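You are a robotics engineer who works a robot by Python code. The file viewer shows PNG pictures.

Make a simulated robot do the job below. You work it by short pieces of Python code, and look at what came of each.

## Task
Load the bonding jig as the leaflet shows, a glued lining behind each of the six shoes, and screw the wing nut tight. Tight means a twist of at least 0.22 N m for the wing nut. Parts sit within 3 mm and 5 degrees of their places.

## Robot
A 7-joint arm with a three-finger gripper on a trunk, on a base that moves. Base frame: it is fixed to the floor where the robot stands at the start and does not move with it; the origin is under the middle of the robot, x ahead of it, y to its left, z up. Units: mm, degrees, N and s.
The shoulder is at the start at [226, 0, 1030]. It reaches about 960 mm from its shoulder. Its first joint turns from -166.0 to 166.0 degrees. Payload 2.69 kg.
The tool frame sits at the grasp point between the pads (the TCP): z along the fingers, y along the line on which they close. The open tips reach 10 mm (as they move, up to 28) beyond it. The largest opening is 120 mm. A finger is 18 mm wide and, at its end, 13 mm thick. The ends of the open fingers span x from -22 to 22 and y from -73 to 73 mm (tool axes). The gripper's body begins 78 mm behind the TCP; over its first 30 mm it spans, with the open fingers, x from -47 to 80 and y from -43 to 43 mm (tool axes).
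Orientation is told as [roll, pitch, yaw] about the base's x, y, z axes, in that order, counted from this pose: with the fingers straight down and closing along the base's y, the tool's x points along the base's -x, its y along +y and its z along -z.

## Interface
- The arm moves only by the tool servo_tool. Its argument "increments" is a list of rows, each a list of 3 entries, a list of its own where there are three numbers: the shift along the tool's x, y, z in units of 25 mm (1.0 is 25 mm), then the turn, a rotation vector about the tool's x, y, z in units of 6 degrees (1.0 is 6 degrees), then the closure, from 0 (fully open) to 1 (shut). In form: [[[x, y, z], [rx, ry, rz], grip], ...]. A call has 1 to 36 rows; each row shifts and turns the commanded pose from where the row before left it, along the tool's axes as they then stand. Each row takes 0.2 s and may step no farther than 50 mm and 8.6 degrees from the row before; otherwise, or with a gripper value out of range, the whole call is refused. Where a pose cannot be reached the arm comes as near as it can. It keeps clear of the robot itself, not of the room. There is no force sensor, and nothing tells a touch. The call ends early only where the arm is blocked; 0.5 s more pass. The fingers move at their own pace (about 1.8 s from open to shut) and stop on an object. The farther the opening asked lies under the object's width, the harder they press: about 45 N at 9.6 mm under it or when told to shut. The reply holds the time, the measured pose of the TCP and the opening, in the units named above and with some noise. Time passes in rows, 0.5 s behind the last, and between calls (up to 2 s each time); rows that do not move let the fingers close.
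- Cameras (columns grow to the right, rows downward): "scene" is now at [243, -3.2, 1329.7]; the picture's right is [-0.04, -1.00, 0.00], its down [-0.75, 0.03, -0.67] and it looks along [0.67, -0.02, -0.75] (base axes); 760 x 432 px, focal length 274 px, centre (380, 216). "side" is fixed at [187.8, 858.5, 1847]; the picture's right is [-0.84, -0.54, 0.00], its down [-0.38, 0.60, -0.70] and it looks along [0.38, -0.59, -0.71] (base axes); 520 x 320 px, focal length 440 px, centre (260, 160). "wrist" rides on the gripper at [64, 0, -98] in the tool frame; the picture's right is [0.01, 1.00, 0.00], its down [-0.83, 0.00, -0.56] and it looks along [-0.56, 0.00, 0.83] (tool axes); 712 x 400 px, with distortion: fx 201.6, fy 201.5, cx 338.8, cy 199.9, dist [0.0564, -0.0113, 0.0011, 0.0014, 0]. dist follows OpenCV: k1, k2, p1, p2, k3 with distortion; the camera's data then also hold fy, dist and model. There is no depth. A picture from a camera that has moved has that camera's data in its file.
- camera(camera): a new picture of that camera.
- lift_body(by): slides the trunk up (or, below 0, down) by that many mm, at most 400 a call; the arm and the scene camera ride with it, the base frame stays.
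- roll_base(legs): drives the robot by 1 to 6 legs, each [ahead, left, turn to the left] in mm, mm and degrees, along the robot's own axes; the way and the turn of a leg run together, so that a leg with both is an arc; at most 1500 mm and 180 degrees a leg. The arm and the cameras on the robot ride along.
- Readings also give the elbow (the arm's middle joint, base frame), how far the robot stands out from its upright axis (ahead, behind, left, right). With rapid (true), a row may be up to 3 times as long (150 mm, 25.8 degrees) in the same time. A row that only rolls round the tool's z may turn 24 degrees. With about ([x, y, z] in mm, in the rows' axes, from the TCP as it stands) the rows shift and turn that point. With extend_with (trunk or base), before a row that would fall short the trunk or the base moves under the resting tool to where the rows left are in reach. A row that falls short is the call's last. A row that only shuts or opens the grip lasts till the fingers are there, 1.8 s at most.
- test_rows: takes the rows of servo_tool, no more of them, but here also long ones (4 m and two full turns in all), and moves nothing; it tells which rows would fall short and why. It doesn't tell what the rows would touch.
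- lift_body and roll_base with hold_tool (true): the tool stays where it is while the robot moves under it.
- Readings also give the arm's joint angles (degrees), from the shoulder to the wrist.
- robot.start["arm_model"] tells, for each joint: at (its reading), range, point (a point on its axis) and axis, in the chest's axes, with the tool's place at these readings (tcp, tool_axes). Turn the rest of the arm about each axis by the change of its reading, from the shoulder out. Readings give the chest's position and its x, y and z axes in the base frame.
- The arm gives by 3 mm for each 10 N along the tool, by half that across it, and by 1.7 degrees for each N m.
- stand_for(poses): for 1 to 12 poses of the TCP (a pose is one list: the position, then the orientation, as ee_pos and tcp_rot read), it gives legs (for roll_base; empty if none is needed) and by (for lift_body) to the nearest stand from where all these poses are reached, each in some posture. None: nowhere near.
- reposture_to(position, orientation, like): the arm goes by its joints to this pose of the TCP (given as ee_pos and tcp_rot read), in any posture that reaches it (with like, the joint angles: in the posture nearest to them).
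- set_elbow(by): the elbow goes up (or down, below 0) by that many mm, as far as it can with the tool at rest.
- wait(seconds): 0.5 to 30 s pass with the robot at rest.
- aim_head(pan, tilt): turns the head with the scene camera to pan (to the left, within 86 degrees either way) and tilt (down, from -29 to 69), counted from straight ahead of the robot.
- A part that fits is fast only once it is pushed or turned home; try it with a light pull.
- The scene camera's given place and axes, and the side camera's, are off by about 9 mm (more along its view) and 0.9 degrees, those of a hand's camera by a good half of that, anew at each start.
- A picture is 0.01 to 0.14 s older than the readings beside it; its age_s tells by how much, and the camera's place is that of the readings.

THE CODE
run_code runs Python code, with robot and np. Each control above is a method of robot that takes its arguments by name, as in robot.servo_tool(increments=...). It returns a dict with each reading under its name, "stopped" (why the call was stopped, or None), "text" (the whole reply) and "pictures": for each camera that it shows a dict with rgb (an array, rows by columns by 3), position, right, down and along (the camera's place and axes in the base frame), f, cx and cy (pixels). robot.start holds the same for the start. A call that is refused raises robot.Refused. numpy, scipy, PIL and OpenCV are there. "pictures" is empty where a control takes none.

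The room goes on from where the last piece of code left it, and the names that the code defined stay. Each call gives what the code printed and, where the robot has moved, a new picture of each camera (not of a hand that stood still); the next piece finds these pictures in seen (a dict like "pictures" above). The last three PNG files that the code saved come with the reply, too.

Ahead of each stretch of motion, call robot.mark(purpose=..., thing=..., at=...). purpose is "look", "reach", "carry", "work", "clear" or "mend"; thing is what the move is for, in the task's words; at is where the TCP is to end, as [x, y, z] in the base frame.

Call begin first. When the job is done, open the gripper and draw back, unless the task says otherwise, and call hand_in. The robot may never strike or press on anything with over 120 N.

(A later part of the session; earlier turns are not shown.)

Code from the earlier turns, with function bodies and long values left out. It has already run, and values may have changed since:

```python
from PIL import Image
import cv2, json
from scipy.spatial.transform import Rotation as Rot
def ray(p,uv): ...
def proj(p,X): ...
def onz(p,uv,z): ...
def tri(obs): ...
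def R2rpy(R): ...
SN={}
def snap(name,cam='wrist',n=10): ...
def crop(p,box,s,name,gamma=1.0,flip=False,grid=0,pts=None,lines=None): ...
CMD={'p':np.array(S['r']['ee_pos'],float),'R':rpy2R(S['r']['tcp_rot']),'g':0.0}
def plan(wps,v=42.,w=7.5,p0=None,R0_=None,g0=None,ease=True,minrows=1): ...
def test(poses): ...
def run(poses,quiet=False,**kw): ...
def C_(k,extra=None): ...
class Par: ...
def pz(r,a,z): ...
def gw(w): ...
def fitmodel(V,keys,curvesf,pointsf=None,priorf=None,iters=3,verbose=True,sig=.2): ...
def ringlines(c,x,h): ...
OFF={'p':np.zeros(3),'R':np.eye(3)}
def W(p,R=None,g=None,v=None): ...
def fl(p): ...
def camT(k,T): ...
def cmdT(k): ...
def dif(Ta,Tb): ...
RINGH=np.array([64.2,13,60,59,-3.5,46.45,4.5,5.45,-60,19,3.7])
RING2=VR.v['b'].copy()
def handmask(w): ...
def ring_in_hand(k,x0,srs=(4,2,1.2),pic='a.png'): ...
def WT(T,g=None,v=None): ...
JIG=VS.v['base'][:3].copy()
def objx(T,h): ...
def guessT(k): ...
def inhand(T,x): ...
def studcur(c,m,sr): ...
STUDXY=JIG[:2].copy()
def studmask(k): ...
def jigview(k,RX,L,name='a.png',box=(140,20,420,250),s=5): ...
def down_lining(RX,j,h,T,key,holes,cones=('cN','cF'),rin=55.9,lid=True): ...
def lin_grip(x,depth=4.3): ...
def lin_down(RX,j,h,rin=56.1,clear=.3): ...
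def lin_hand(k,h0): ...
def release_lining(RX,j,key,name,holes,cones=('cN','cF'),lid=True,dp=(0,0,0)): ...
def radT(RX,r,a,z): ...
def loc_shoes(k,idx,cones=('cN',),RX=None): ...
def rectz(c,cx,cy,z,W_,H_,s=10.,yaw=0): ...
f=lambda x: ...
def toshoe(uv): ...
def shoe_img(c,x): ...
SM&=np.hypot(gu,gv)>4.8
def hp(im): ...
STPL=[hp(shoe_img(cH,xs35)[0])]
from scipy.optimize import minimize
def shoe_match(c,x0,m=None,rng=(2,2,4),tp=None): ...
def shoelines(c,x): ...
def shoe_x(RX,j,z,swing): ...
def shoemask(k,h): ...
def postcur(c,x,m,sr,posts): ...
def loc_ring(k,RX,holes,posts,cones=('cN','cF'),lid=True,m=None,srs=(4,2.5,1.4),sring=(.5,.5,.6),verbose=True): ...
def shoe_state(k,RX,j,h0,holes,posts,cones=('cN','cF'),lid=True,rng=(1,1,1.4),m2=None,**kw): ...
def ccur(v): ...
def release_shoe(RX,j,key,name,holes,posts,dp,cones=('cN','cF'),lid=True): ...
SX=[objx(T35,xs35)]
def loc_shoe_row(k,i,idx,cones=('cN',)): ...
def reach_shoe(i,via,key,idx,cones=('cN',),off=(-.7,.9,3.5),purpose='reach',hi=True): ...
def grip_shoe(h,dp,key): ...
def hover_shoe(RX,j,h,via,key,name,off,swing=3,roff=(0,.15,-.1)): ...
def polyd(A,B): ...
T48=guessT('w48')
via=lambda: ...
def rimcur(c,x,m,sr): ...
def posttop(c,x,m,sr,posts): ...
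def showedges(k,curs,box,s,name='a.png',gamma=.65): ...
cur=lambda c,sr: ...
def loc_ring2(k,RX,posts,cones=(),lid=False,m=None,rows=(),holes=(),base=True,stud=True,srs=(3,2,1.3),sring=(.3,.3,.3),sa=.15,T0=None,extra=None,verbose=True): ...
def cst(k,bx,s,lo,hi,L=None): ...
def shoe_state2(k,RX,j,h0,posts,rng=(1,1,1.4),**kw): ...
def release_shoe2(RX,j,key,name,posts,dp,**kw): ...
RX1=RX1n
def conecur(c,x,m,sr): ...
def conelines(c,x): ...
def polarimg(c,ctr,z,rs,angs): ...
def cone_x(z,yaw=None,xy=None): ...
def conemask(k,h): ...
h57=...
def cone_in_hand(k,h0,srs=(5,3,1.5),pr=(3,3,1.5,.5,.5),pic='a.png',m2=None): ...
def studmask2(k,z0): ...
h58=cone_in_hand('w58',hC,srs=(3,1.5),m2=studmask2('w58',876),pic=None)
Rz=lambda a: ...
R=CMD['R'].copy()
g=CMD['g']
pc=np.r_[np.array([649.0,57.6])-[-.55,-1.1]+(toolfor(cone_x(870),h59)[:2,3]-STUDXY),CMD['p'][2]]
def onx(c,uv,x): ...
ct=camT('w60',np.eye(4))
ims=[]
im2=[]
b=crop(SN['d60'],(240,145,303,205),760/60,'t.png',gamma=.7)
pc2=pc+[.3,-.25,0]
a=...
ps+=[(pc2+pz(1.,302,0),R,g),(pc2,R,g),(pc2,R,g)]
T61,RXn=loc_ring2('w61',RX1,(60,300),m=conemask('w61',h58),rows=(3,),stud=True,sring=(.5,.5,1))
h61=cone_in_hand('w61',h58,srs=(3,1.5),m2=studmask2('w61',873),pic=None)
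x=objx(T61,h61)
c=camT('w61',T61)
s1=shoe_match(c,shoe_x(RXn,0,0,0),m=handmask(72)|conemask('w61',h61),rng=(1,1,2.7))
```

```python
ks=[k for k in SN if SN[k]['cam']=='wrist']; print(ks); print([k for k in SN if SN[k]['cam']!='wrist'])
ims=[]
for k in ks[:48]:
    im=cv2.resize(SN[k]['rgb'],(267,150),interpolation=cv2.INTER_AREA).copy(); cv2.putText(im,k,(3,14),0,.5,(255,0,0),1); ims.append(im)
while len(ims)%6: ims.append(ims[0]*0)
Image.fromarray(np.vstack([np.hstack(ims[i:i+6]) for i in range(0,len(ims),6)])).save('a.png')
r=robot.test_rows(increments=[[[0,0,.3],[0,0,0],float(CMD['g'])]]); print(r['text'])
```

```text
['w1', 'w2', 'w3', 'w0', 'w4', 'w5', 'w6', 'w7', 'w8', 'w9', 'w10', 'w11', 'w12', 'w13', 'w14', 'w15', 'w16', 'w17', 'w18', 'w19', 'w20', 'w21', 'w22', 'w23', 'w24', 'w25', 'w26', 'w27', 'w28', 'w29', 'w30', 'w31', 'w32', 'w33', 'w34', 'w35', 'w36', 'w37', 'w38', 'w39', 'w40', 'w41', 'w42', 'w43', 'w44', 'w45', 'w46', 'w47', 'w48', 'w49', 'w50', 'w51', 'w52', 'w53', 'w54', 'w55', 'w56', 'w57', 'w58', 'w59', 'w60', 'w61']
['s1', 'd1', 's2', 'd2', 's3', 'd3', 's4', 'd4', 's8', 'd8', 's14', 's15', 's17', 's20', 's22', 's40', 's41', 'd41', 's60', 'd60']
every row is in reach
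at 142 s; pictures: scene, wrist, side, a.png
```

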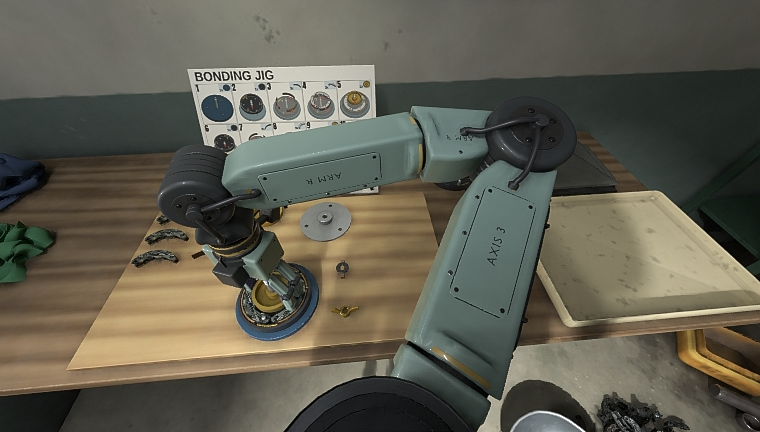

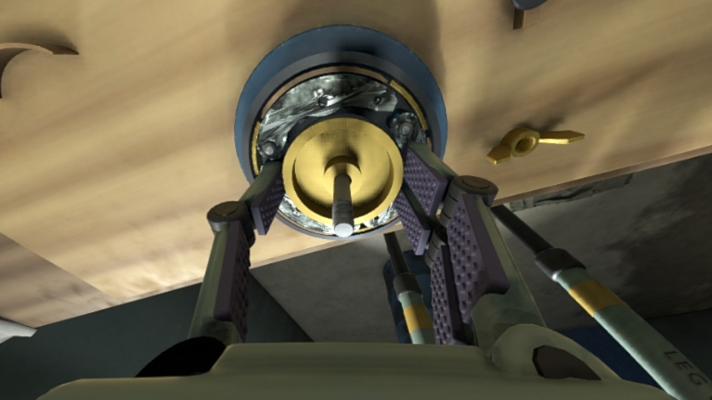

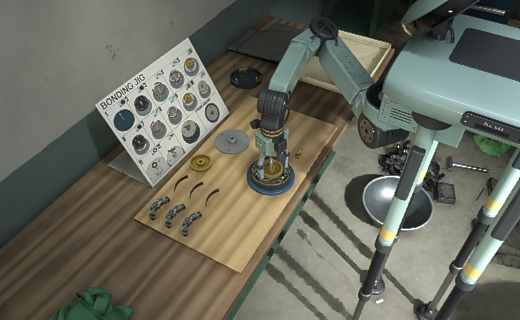

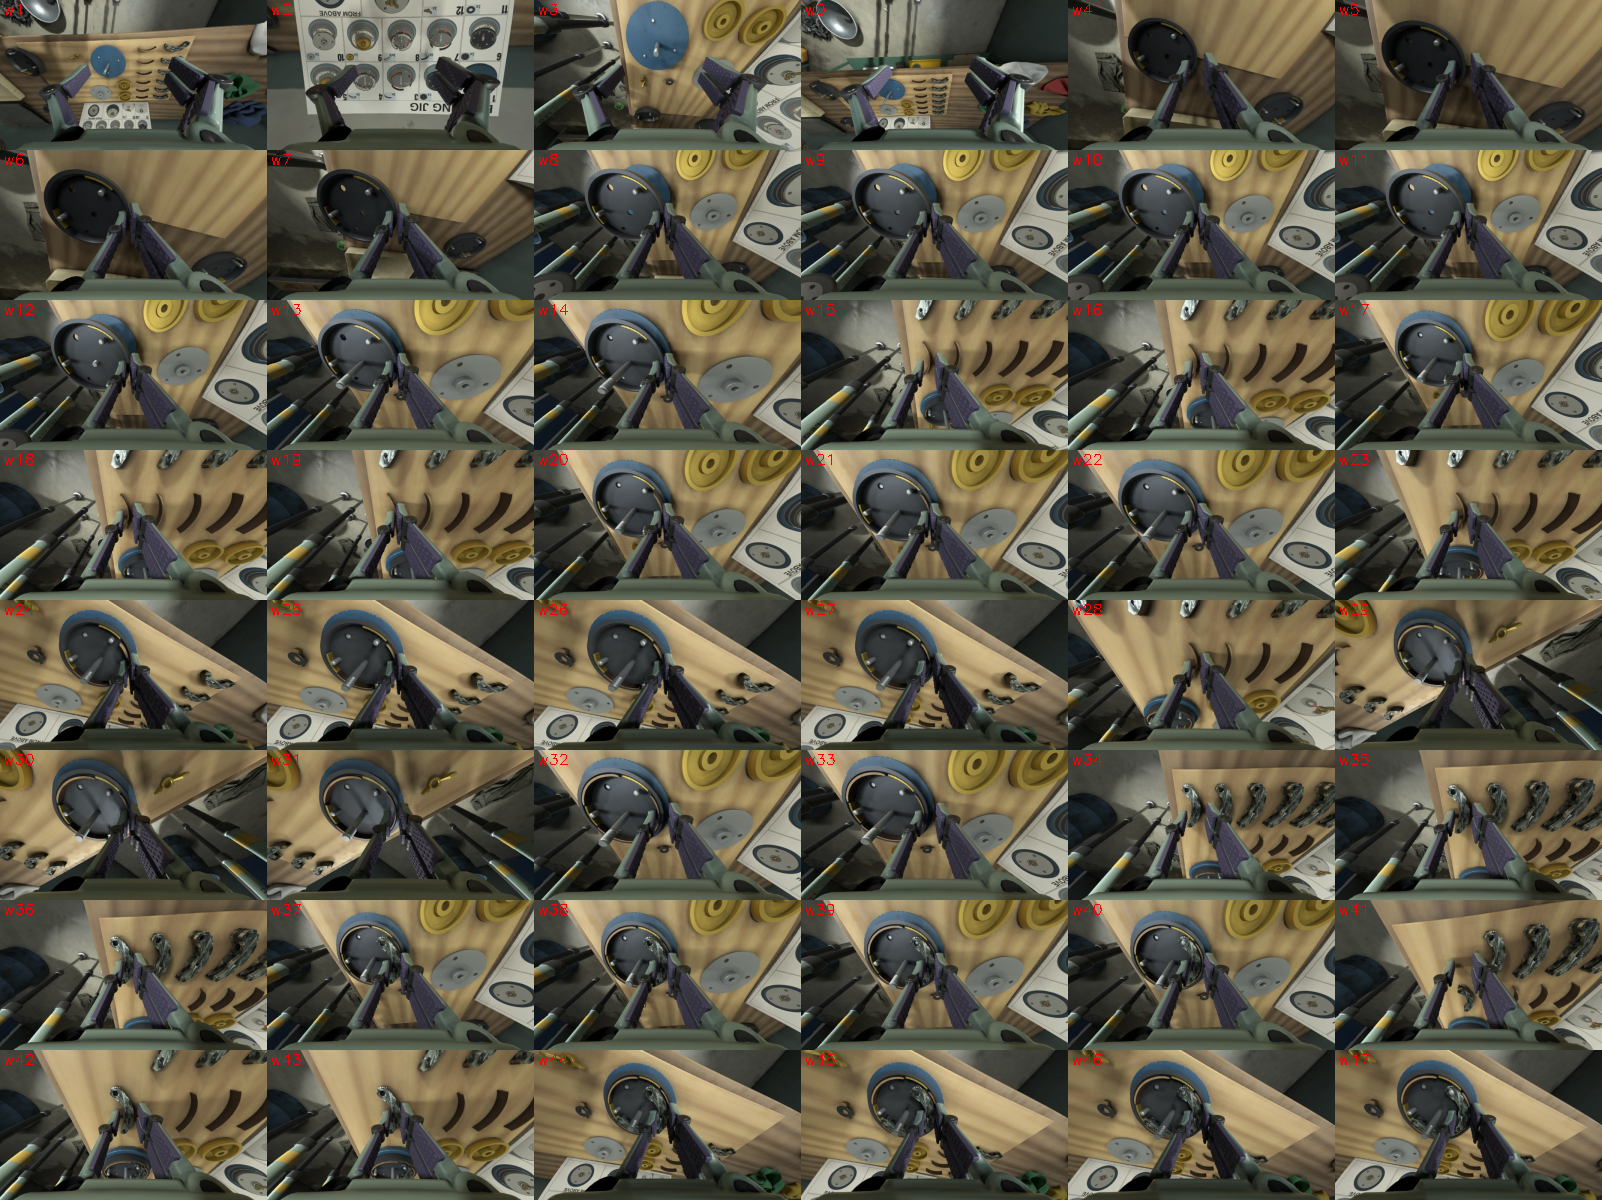

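```python
crop(SN['w2'],(95,0,400,170),5.5,'a.png',flip=True,gamma=.8)
crop(SN['w2'],(95,150,400,300),5.5,'b.png',flip=True,gamma=.8);
crop(SN['w23'],(380,230,600,340),7,'t.png',flip=True,gamma=.8);
```

```text
at 142 s; pictures: a.png, b.png, t.png
```

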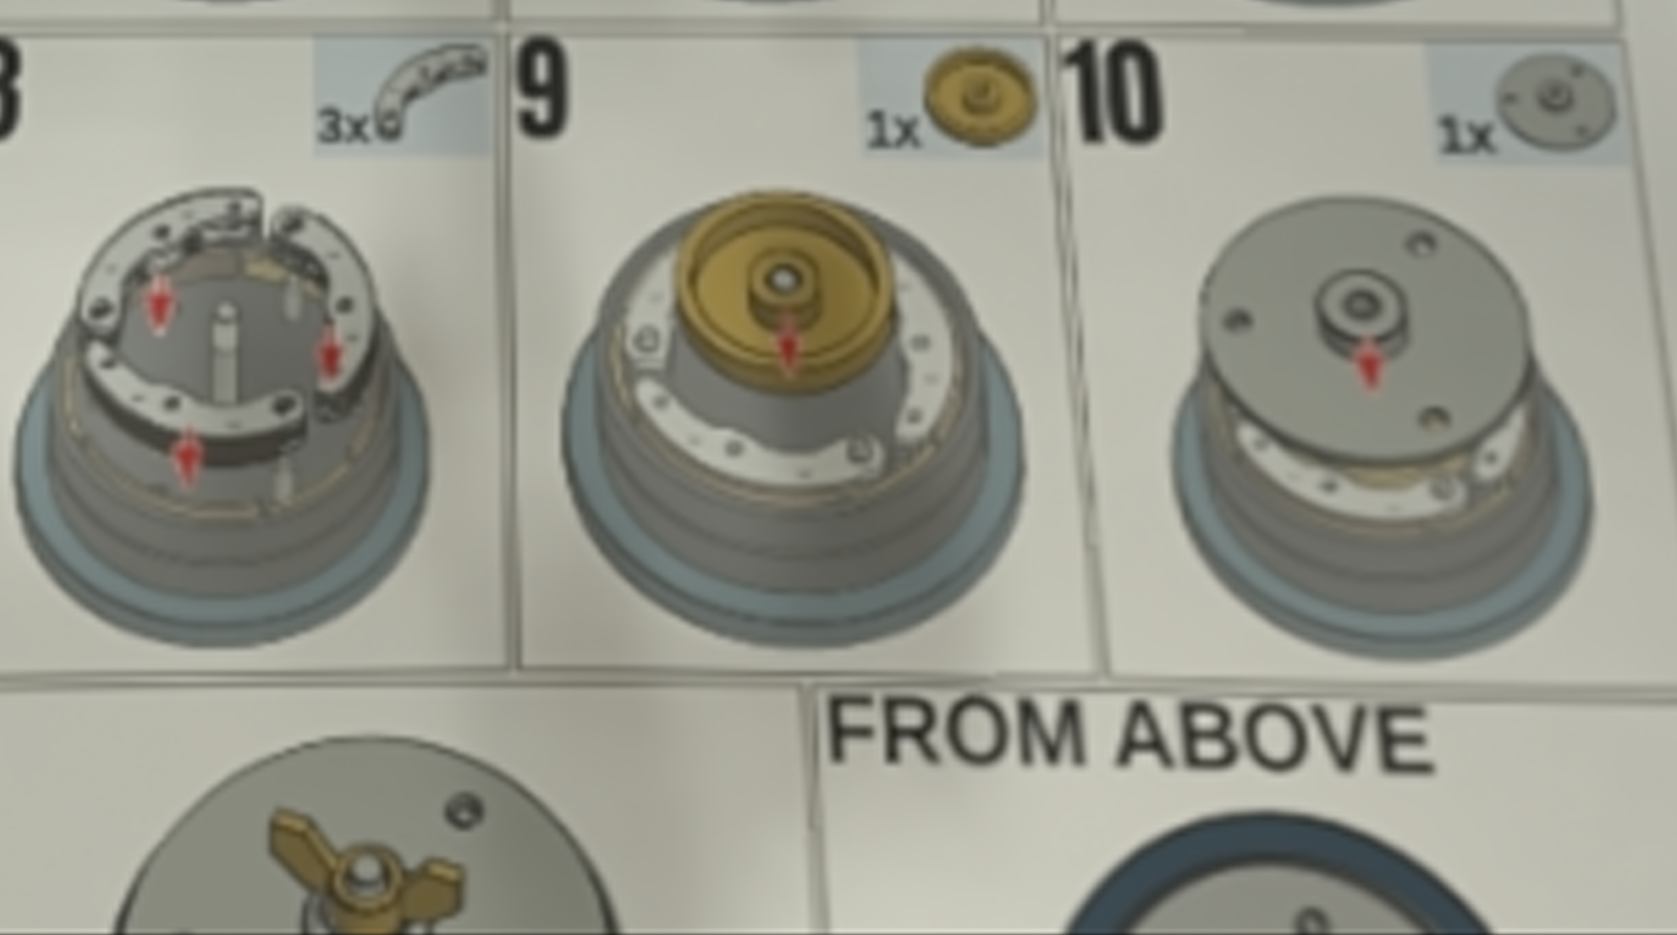

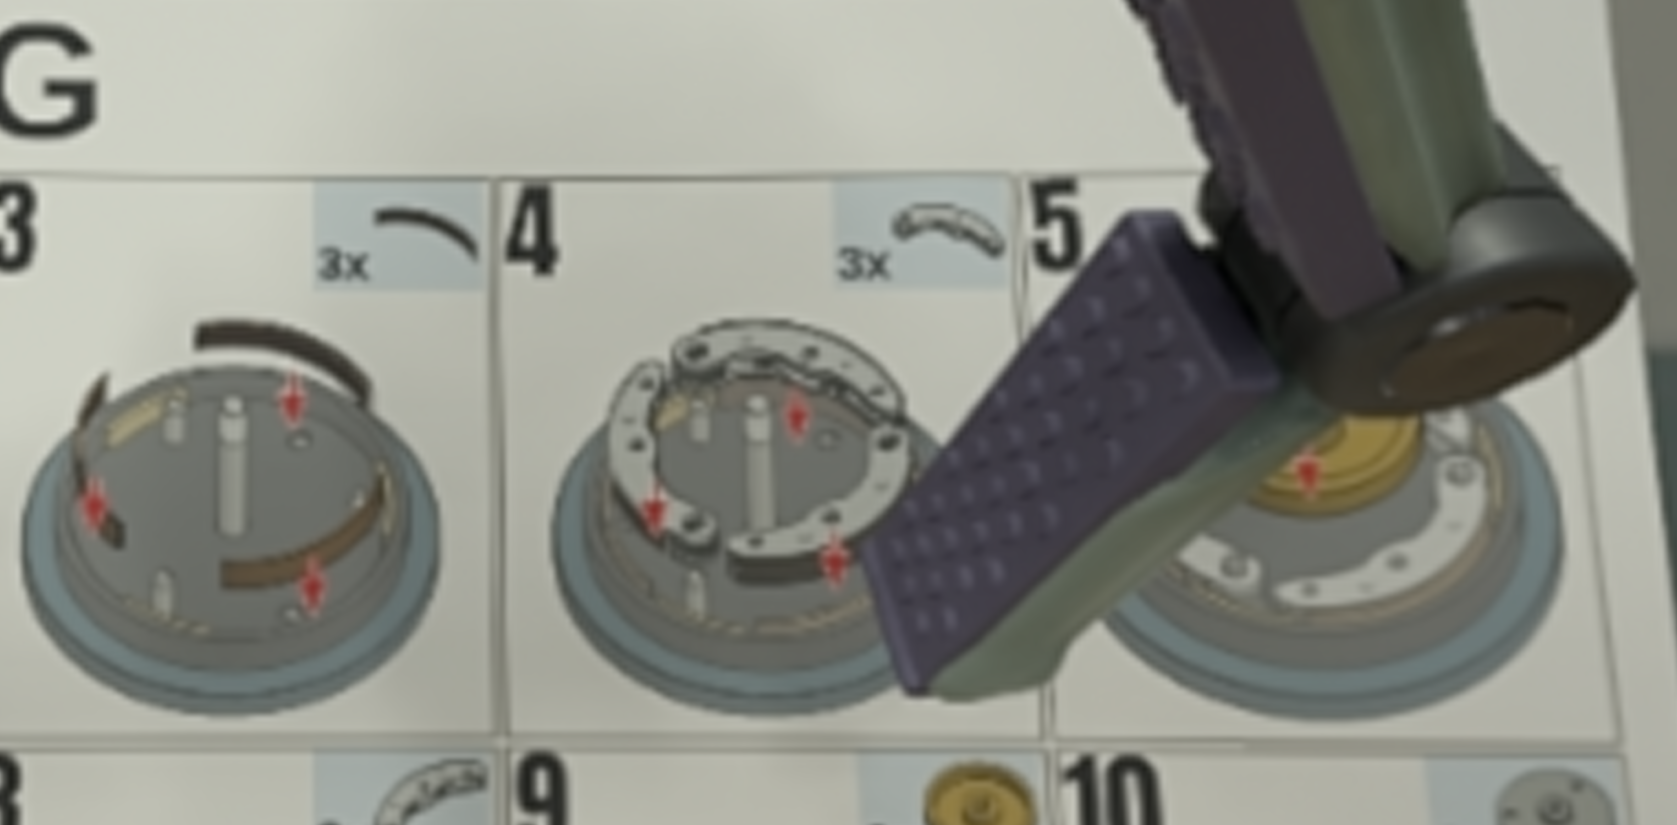

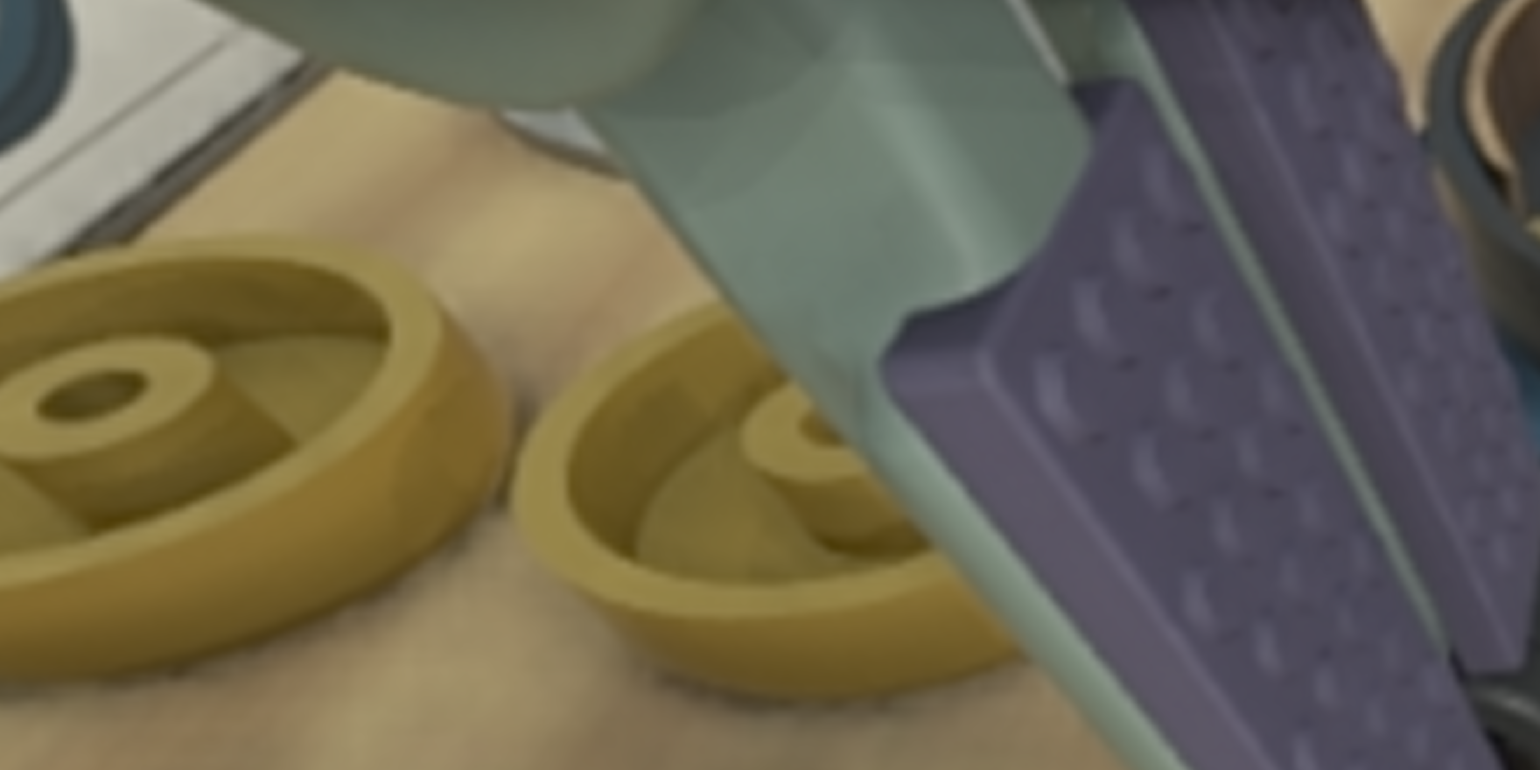

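```python
pc3=pc2+[.3,.7,0]
run([(pc3+[0,0,-1.3],R,g),(pc3+[0,0,-2.7],R,g),(pc3+[0,0,-4],R,g),(pc3+[0,0,-4],R,g)])
def cone_state(k,h0,zoff=4.6,pic=True,RX=None,posts=(60,300),rows=(3,)):
    RX=RX1 if RX is None else RX
    snap(k,n=14); OFF['p']=np.array([-.6,-1.1,zoff])
    T,RXn=loc_ring2(k,RX,posts,m=conemask(k,h0),rows=rows,stud=True,sring=(.5,.5,1),srs=(4,3,2,1.3))
    h=cone_in_hand(k,h0,srs=(3,1.5),m2=studmask2(k,RX[2]+20),pic=None); x=objx(T,h); print('cone',x,'bottom over floor',x[2]-15-RX[2],'TCP',T[:3,3],'T-cmd',dif(T,cmdT(k)),RXn)
    c=camT(k,T); s1=shoe_match(c,shoe_x(RXn,0,0,0),m=handmask(72)|conemask(k,h),rng=(1,1,2.7)); print(s1-shoe_x(RXn,0,0,0))
    if pic: crop(SN[k],(220,10,470,260),4.5,'a.png',gamma=.7)
    return T,h,RXn
T62,h62,RXn=cone_state('w62',h61,zoff=7)
```

```text
t 142.8 pos [647.5, 55.7, 891.4] rot [0.1, 0.1, 162.7] w 71.5 err [-2.4  -3.7   7.33] [ 0.97 -0.09 -0.14] q [36.5, 105.3, -77.2, 137.1, -70.5, 87.4, 119.3] elb [689.8, -300.8, 1129.9] chest [291.5, -124.9, 1029.3]
d [-0.31  0.22  1.25  0.28 -0.24 -0.16] +- [0.05 0.06 0.04 0.03 0.04 0.02]
r [-0.22 -0.22  0.5 ] +- [0.04 0.05 0.11]
edges [(33, 0.1), (40, 0.14), (29, 0.17), (6, 0.28), (9, 0.51), (18, 0.1), (7, 0.18), (5, 0.18), (10, 0.34), (30, 0.15)]
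a [ -0.24  -0.06 -17.78  -0.35   0.  ] +- [0.09 0.05 0.21 0.18 0.31]
edges [(19, 0.24), (13, 0.09), (17, 0.14), (0, None), (5, 0.15)]
cone [648.86  56.83 876.48   0.46  -0.36 162.51] bottom over floor 11.83214658130646 TCP [648.54  56.8  894.27] T-cmd [-1.36 -2.6  10.19  1.22 -0.28 -0.33] [648.67  57.69 849.65   0.     0.    -8.16]
shoe match 0.79 [678.4   94.07 849.65   0.     0.    51.03]
[ 1.03 -0.14  0.    0.    0.   -0.81]
at 143 s; pictures: scene, wrist, side, a.png
```

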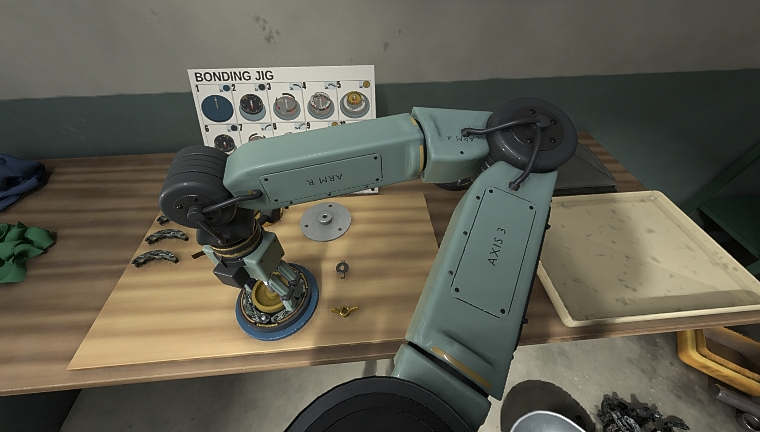

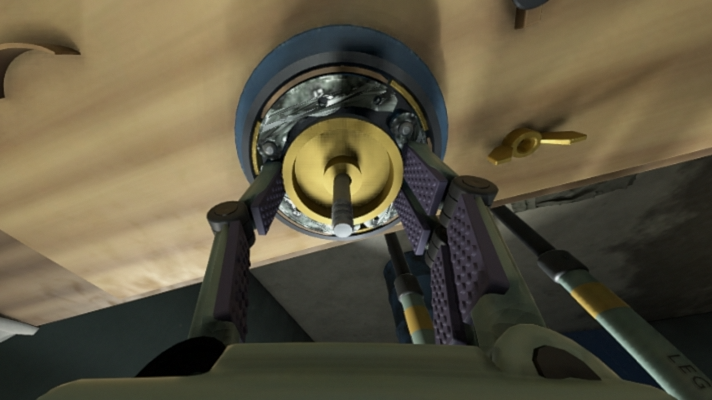

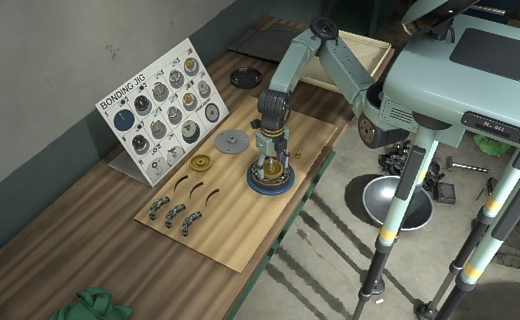

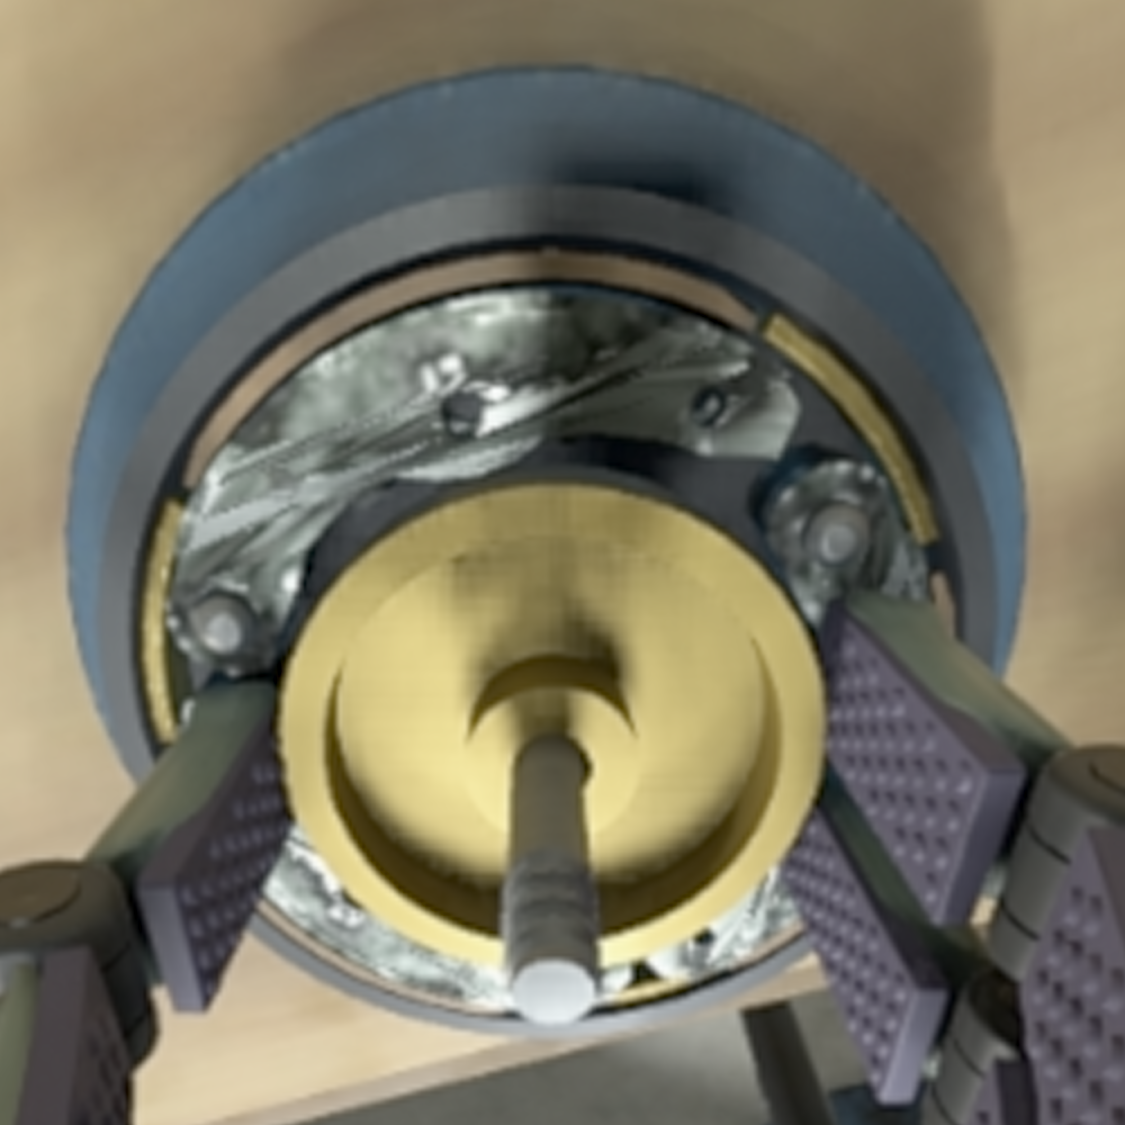

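```python
robot.mark(purpose='clear',thing='cone 1',at=fl([*JIG[:2],900]))
pr=pc3+[0,-.3,2.6]
run([(pc3+[0,0,-1],R,g),(pr,R,g),(pr,R,gw(75)),(pr,R,gw(80)),(pr,R,gw(80))])
k='w63'; snap(k,n=14); OFF['p']=np.array([-.6,-1.1,4.3])
T63,RXn=loc_ring2(k,RX1,(60,300),m=conemask(k,h62)|conemask(k,h62-[0,0,12,0,0,0]),rows=(3,),stud=True,sring=(.5,.5,1),srs=(4,3,2,1.3))
print(T63[:3,3],dif(T63,cmdT(k)),RXn); c=camT(k,T63)
crop(SN[k],(220,10,470,260),4.5,'a.png',gamma=.7,lines=conelines(c,np.r_[STUDXY,RX1[2]+15,0,0,0])[:4]);
```

```text
t 144.1 pos [649.3, 57.5, 890.9] rot [0.9, 0.2, 162.8] w 80.2 err [-0.6  -1.6   0.23] [ 0.17  0.05 -0.04] q [35.8, 105.8, -77.5, 136.5, -69.9, 88.0, 119.3] elb [689.0, -298.4, 1136.2] chest [292.0, -124.5, 1029.0]
d [ 0.04  0.1   0.01 -0.07 -0.12 -0.25] +- [0.05 0.06 0.05 0.04 0.04 0.02]
r [-0.21 -0.19  0.47] +- [0.03 0.05 0.13]
edges [(35, 0.1), (40, 0.12), (30, 0.15), (6, 0.86), (8, 0.32), (11, 0.13), (6, 0.22), (5, 0.5), (9, 0.28), (30, 0.12)]
[649.45  57.07 894.68] [-0.45 -2.03  4.01  0.27 -0.02 -0.37] [648.68  57.72 849.65   0.     0.    -8.18]
at 144 s; pictures: scene, wrist, side, a.png
```

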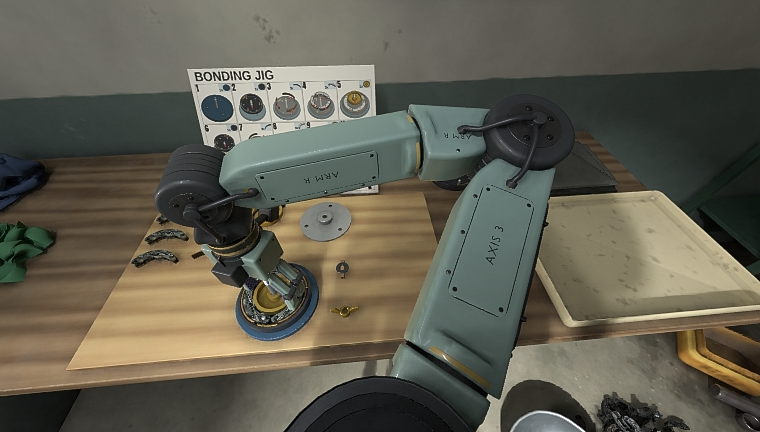

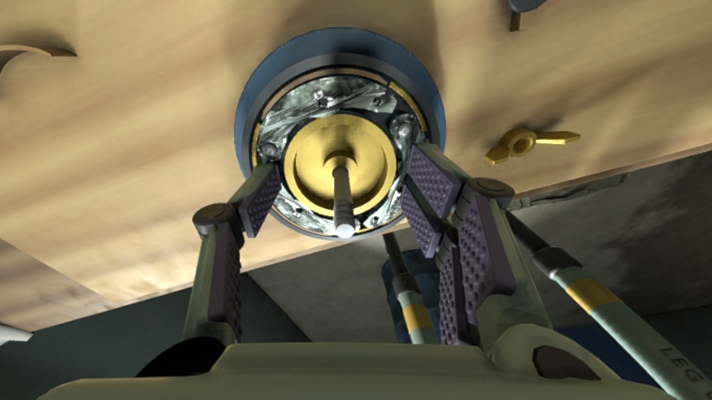

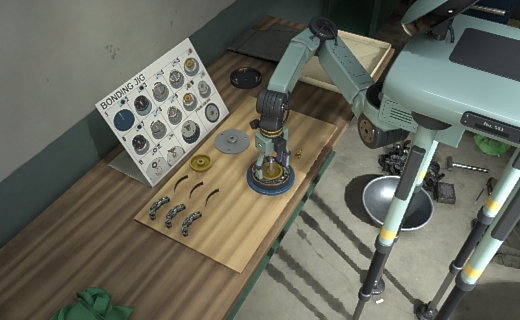

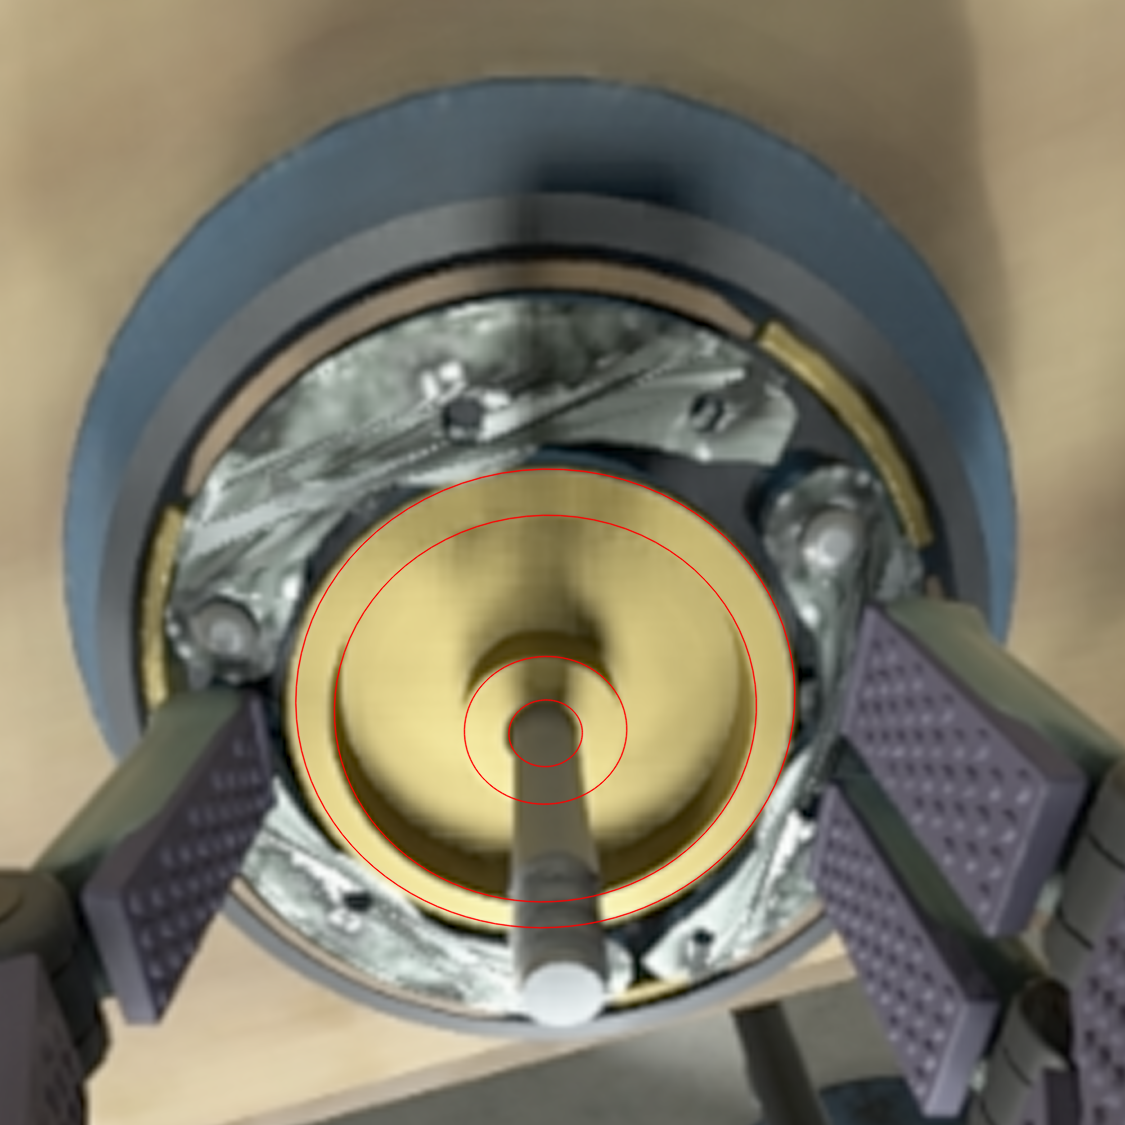

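```python
def cone_fit(k,T,x0,pr=(2,2,3,1,1)):
    c=camT(k,T); m=handmask(SN[k]['width'])|studmask2(k,x0[2]); Vv=Par(a=x0[:5])
    for sr in (3,2,1.3): fitmodel(Vv,['a'],lambda v:conecur(c,np.r_[v['a'],0],m,sr),None,lambda v:(v['a']-x0[:5])/np.array(pr),iters=2,verbose=sr<1.5)
    x=np.r_[Vv.v['a'],0]; print('cone top over floor',x[2]-x0[2]+15); return x
xc1=cone_fit('w63',T63,np.r_[STUDXY,RX1[2]+15,0,0,0])
m=handmask(80)|studmask2('w63',865)
L=conelines(c,xc1)[:4]
for j in range(3):
    s=shoe_match(c,shoe_x(RXn,j,0,0),m=m,rng=(1,1,2.7)); print(j,s-shoe_x(RXn,j,0,0)); L+=shoelines(c,s)[:1]
crop(SN['w63'],(240,60,450,250),6,'a.png',gamma=.7,lines=L);
```

```text
a [649.85  57.96 866.17   0.28  -0.32] +- [0.06 0.05 0.14 0.23 0.27]
edges [(29, 0.12), (14, 0.41), (14, 0.13), (0, None), (6, 0.08)]
cone top over floor 16.519774328401695
shoe match 0.82 [678.49  94.01 849.65   0.     0.    50.99]
0 [ 1.09 -0.22  0.    0.    0.   -0.83]
shoe match 0.81 [602.62  64.76 849.65   0.     0.   171.37]
1 [-0.09  0.44  0.    0.    0.   -0.45]
shoe match 0.8 [664.85  13.91 849.65   0.     0.   290.56]
2 [-1.1  -0.69  0.    0.    0.   -1.25]
at 144 s; pictures: a.png
```

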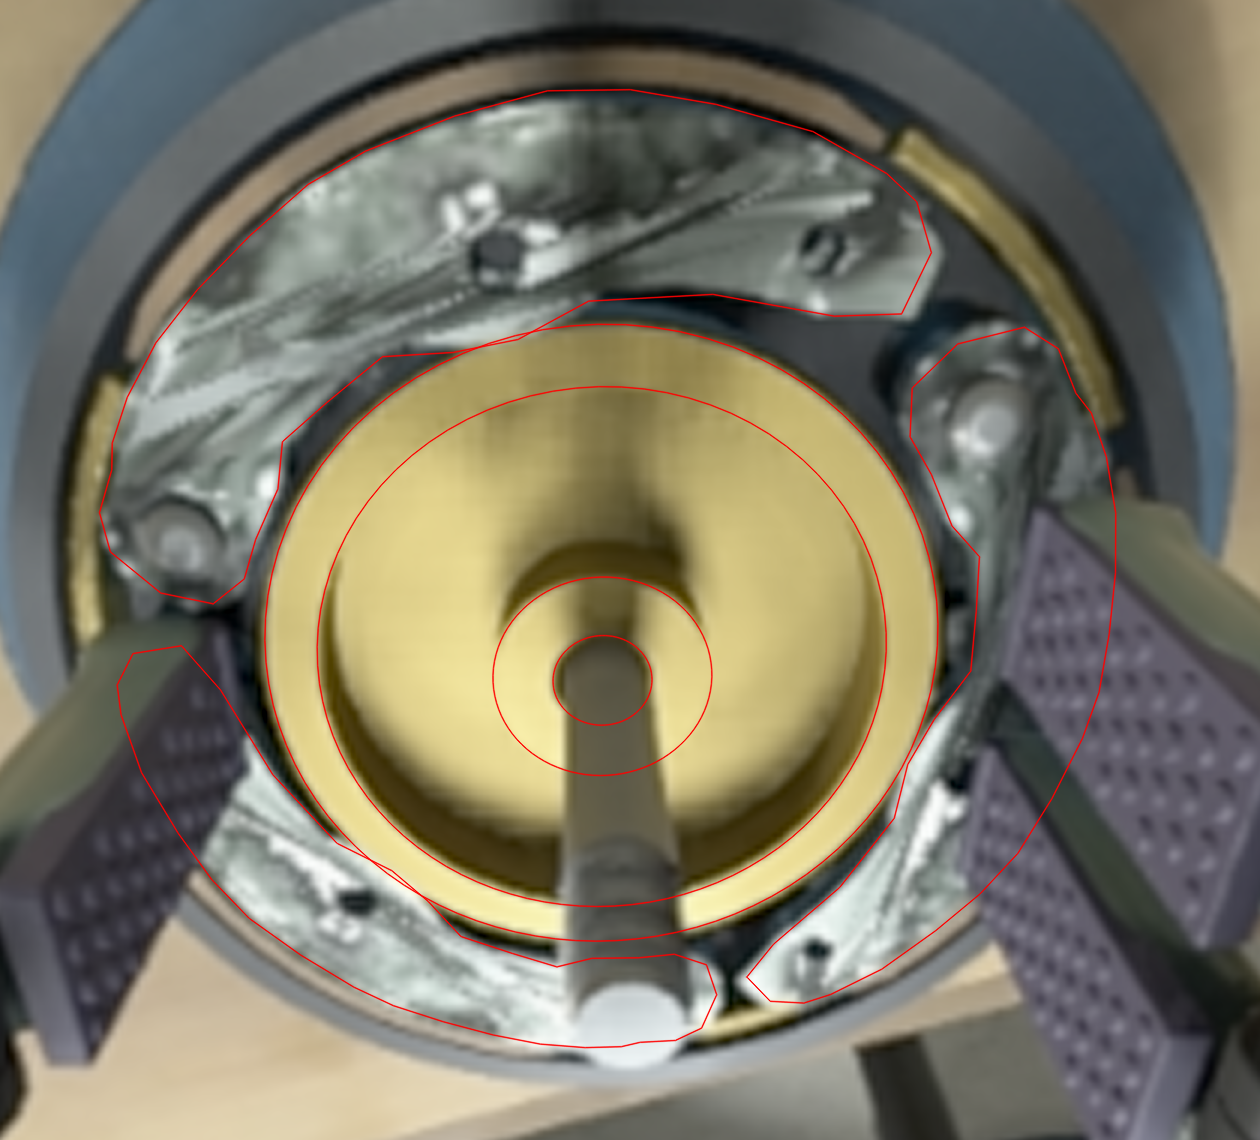

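```python
def shoe_match_z(c,x0,m,tilt=False):
    def score(d):
        x=x0+[d[0],d[1],d[3],0,0,d[2]]+(np.array([0,0,0,d[4],d[5],0]) if tilt else 0); im,uv=shoe_img(c,x); ok=SM&~m[np.clip(uv[...,1].astype(int),0,399),np.clip(uv[...,0].astype(int),0,711)]
        a=hp(im)[ok]; return -np.mean([np.corrcoef(a,t[ok])[0,1] for t in STPL])
    n=6 if tilt else 4
    s=minimize(score,np.zeros(n),method='Nelder-Mead',options=dict(initial_simplex=np.vstack([np.zeros(n),np.eye(n)*.8]),xatol=.02,fatol=1e-5,maxiter=900)); return s.x,-s.fun
for k,js in (('w63',(0,1,2)),('w53',(0,2)),('w47',(1,)),('w52',(0,)),('w57',(0,))):
    c=camT(k,SN[k]['T']); m=handmask(SN[k]['width'])|studmask2(k,850)
    if k=='w57': m|=conemask(k,h57)
    for j in js:
        s=shoe_match(c,shoe_x(RX1,j,0,0),m=m,rng=(1,1,2.7)); print(k,j,shoe_match_z(c,s,m))
c=camT('w48',T48)
for i in (2,3,4): print(i,shoe_match_z(c,SX[i],handmask(29)))
```

```text
shoe match 0.82 [678.48  94.   849.65   0.     0.    50.99]
w63 0 (array([ 0.09, -0.14,  0.07,  1.17]), np.float64(0.8385130366301692))
shoe match 0.81 [602.61  64.77 849.65   0.     0.   171.37]
w63 1 (array([ 0.06, -0.05,  0.01,  0.09]), np.float64(0.8079033271293454))
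shoe match 0.8 [664.86  13.93 849.65   0.     0.   290.59]
w63 2 (array([0.58, 0.2 , 0.05, 0.93]), np.float64(0.8168501040830041))
shoe match 0.84 [678.45  94.35 849.65   0.     0.    48.81]
w53 0 (array([-0.17, -0.64,  0.03,  1.23]), np.float64(0.8571409498410287))
shoe match 0.84 [665.38  14.49 849.65   0.     0.   290.66]
w53 2 (array([ 0.31, -0.18,  0.05,  0.83]), np.float64(0.8469371115800083))
shoe match 0.88 [603.13  64.79 849.65   0.     0.   170.7 ]
w47 1 (array([-0.44, -0.26,  0.06,  1.13]), np.float64(0.8900441622560784))
shoe match 0.84 [678.4   94.31 849.65   0.     0.    48.81]
w52 0 (array([-0.16, -0.55,  0.03,  1.12]), np.float64(0.8530307821303038))
shoe match 0.85 [677.93  93.84 849.65   0.     0.    48.81]
w57 0 (array([ 0.04, -0.07,  0.05,  0.81]), np.float64(0.8541025254998343))
2 (array([ 0.  , -0.08, -0.  , -0.17]), np.float64(0.9020011778270995))
3 (array([ 0.01, -0.  , -0.  , -0.01]), np.float64(0.8967235033488373))
4 (array([-0.13,  0.05,  0.02,  0.12]), np.float64(0.864945187720559))
at 144 s; pictures: none, as the robot has not moved
```

```python
RX1=RXn.copy()
s=C_(snap('s63','scene',20)); d=C_(snap('d63','side',20))
print('leaflet br',tri([(s,(379,193)),(d,(229.5,110))])); print('leaflet tr',tri([(s,(375,65)),(d,(190,38))]))
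print('mat',onz(s,[(480,133),(492,160),(515,193),(505,203)],822))
print('ring',onz(s,[(452.5,171)],835)); print(RING2)
c=C_('s41'); crop(SN['s41'],(400,120,540,220),9,'a.png',gamma=.6,lines=ringlines(c,np.array(RING2,float),RINGH));
crop(SN['d63'],(215,20,320,110),10,'b.png',gamma=.6,lines=ringlines(d,np.array(RING2,float),RINGH)[:2]);
```

```text
leaflet br (array([ 939.6 , -143.93,  832.25]), [array([ 0.3, -1.9]), array([0.7, 1.2])])
leaflet tr (array([1084.25, -140.49, 1087.21]), [array([-0.1,  0.2]), array([-0. , -0.1])])
mat [[1213.32 -489.    822.  ]
 [1069.46 -485.22  822.  ]
 [ 928.44 -503.58  822.  ]
 [ 893.47 -464.95  822.  ]]
ring [[1008.91 -351.13  835.  ]]
[1011.32 -350.47  825.36    0.13   -0.13    8.83]
at 144 s; pictures: a.png, b.png
```

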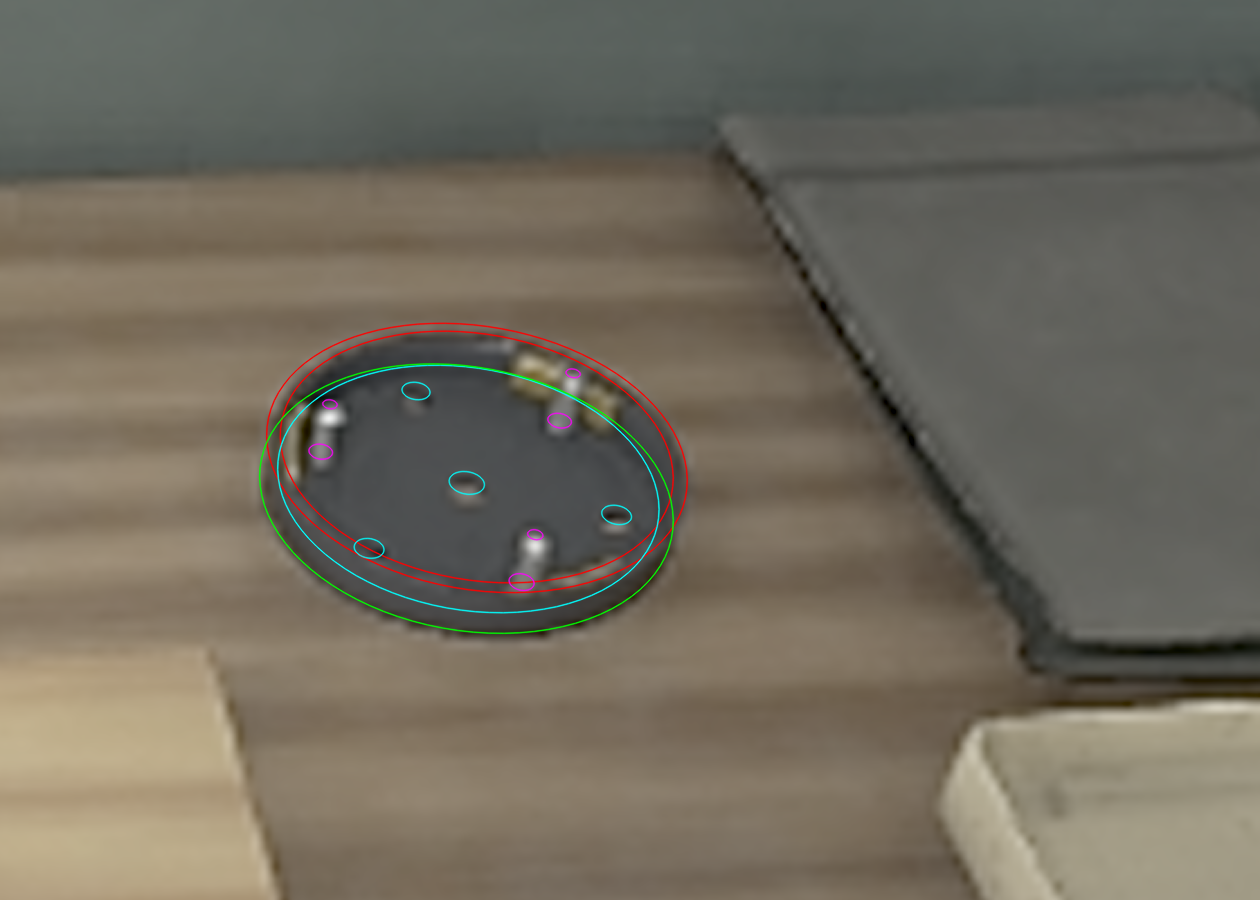

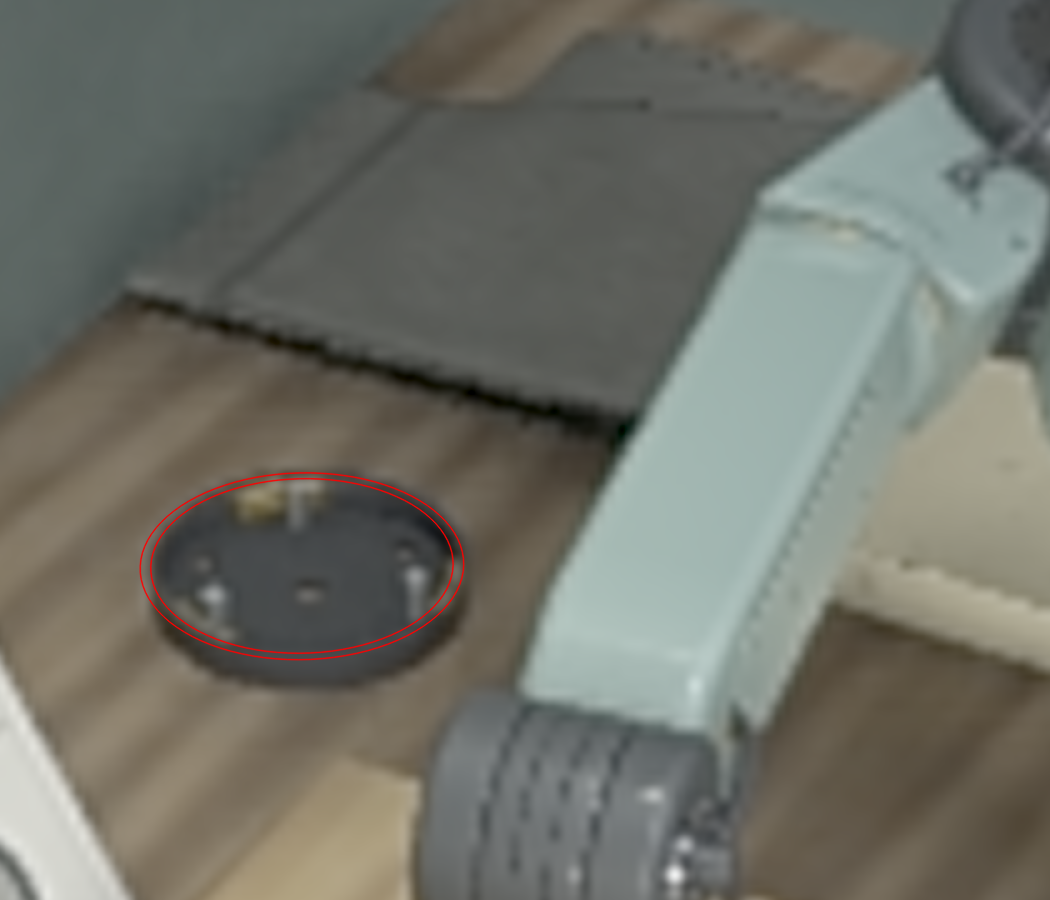

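```python
R2=np.array([1009.5,-350.8,825.0,0,0,8.8]); ag=248.8
Tg=radT(R2,61.5,ag,36.5); print(Tg[:3,3],R2rpy(Tg[:3,:3]))
robot.mark(purpose='reach',thing='ring 2',at=fl(Tg[:3,3]-[0,0,4]))
p0=CMD['p'].copy(); OFF['p']=np.array([-1.3,-.8,3.3]); OFF['R']=Rot.from_rotvec(np.radians([.2,.1,-.2])).as_matrix()
ps=plan([(p0+[0,0,20],None,gw(80),16),(p0+[0,0,60],None,gw(80),30),W([700,-20,966],[0,0,-198],gw(66)),W([850,-250,950],Tg[:3,:3],gw(26)),W(Tg[:3,3]+[-22,25,52],Tg[:3,:3],gw(22)),W(Tg[:3,3]+[0,0,22],Tg[:3,:3],gw(22),26),WT(Tg,gw(22),10)],v=44,w=8.3)
test(ps); run(ps+[ps[-1]]*2); snap('w64',n=14)
T64=guessT('w64'); h0=inhand(T64,R2+[0,0,0,0,0,240]); print(h0); h64=ring_in_hand('w64',h0,srs=(6,4,2,1.2)); print(objx(T64,h64))
```

```text
[ 987.26 -408.14  861.5 ] [  0.    0.  158.8]
21 rows: every row is in reach
t 148.8 pos [987.1, -410.6, 859.3] rot [0.0, 0.2, 159.0] w 21.4 err [-1.46 -3.26  1.1 ] [ 0.13 -0.09  0.  ] q [55.3, 95.7, -89.0, 58.8, -85.8, 93.7, 24.8] elb [623.2, -399.6, 1067.1] chest [291.4, -124.5, 1031.0]
[  0.78 -63.39 -36.97  -0.08  -0.05  89.9 ]
a [  0.38 -62.55 -38.11  -0.23  -0.28  89.93] +- [0.02 0.04 0.07 0.07 0.06 0.06]
edges [(67, 0.06), (14, 0.11), (20, 0.13), (14, 0.11), (14, 0.2)]
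[1009.57 -351.72  823.86    0.22    0.16 -111.17]
at 149 s; pictures: scene, wrist, side, a.png
```

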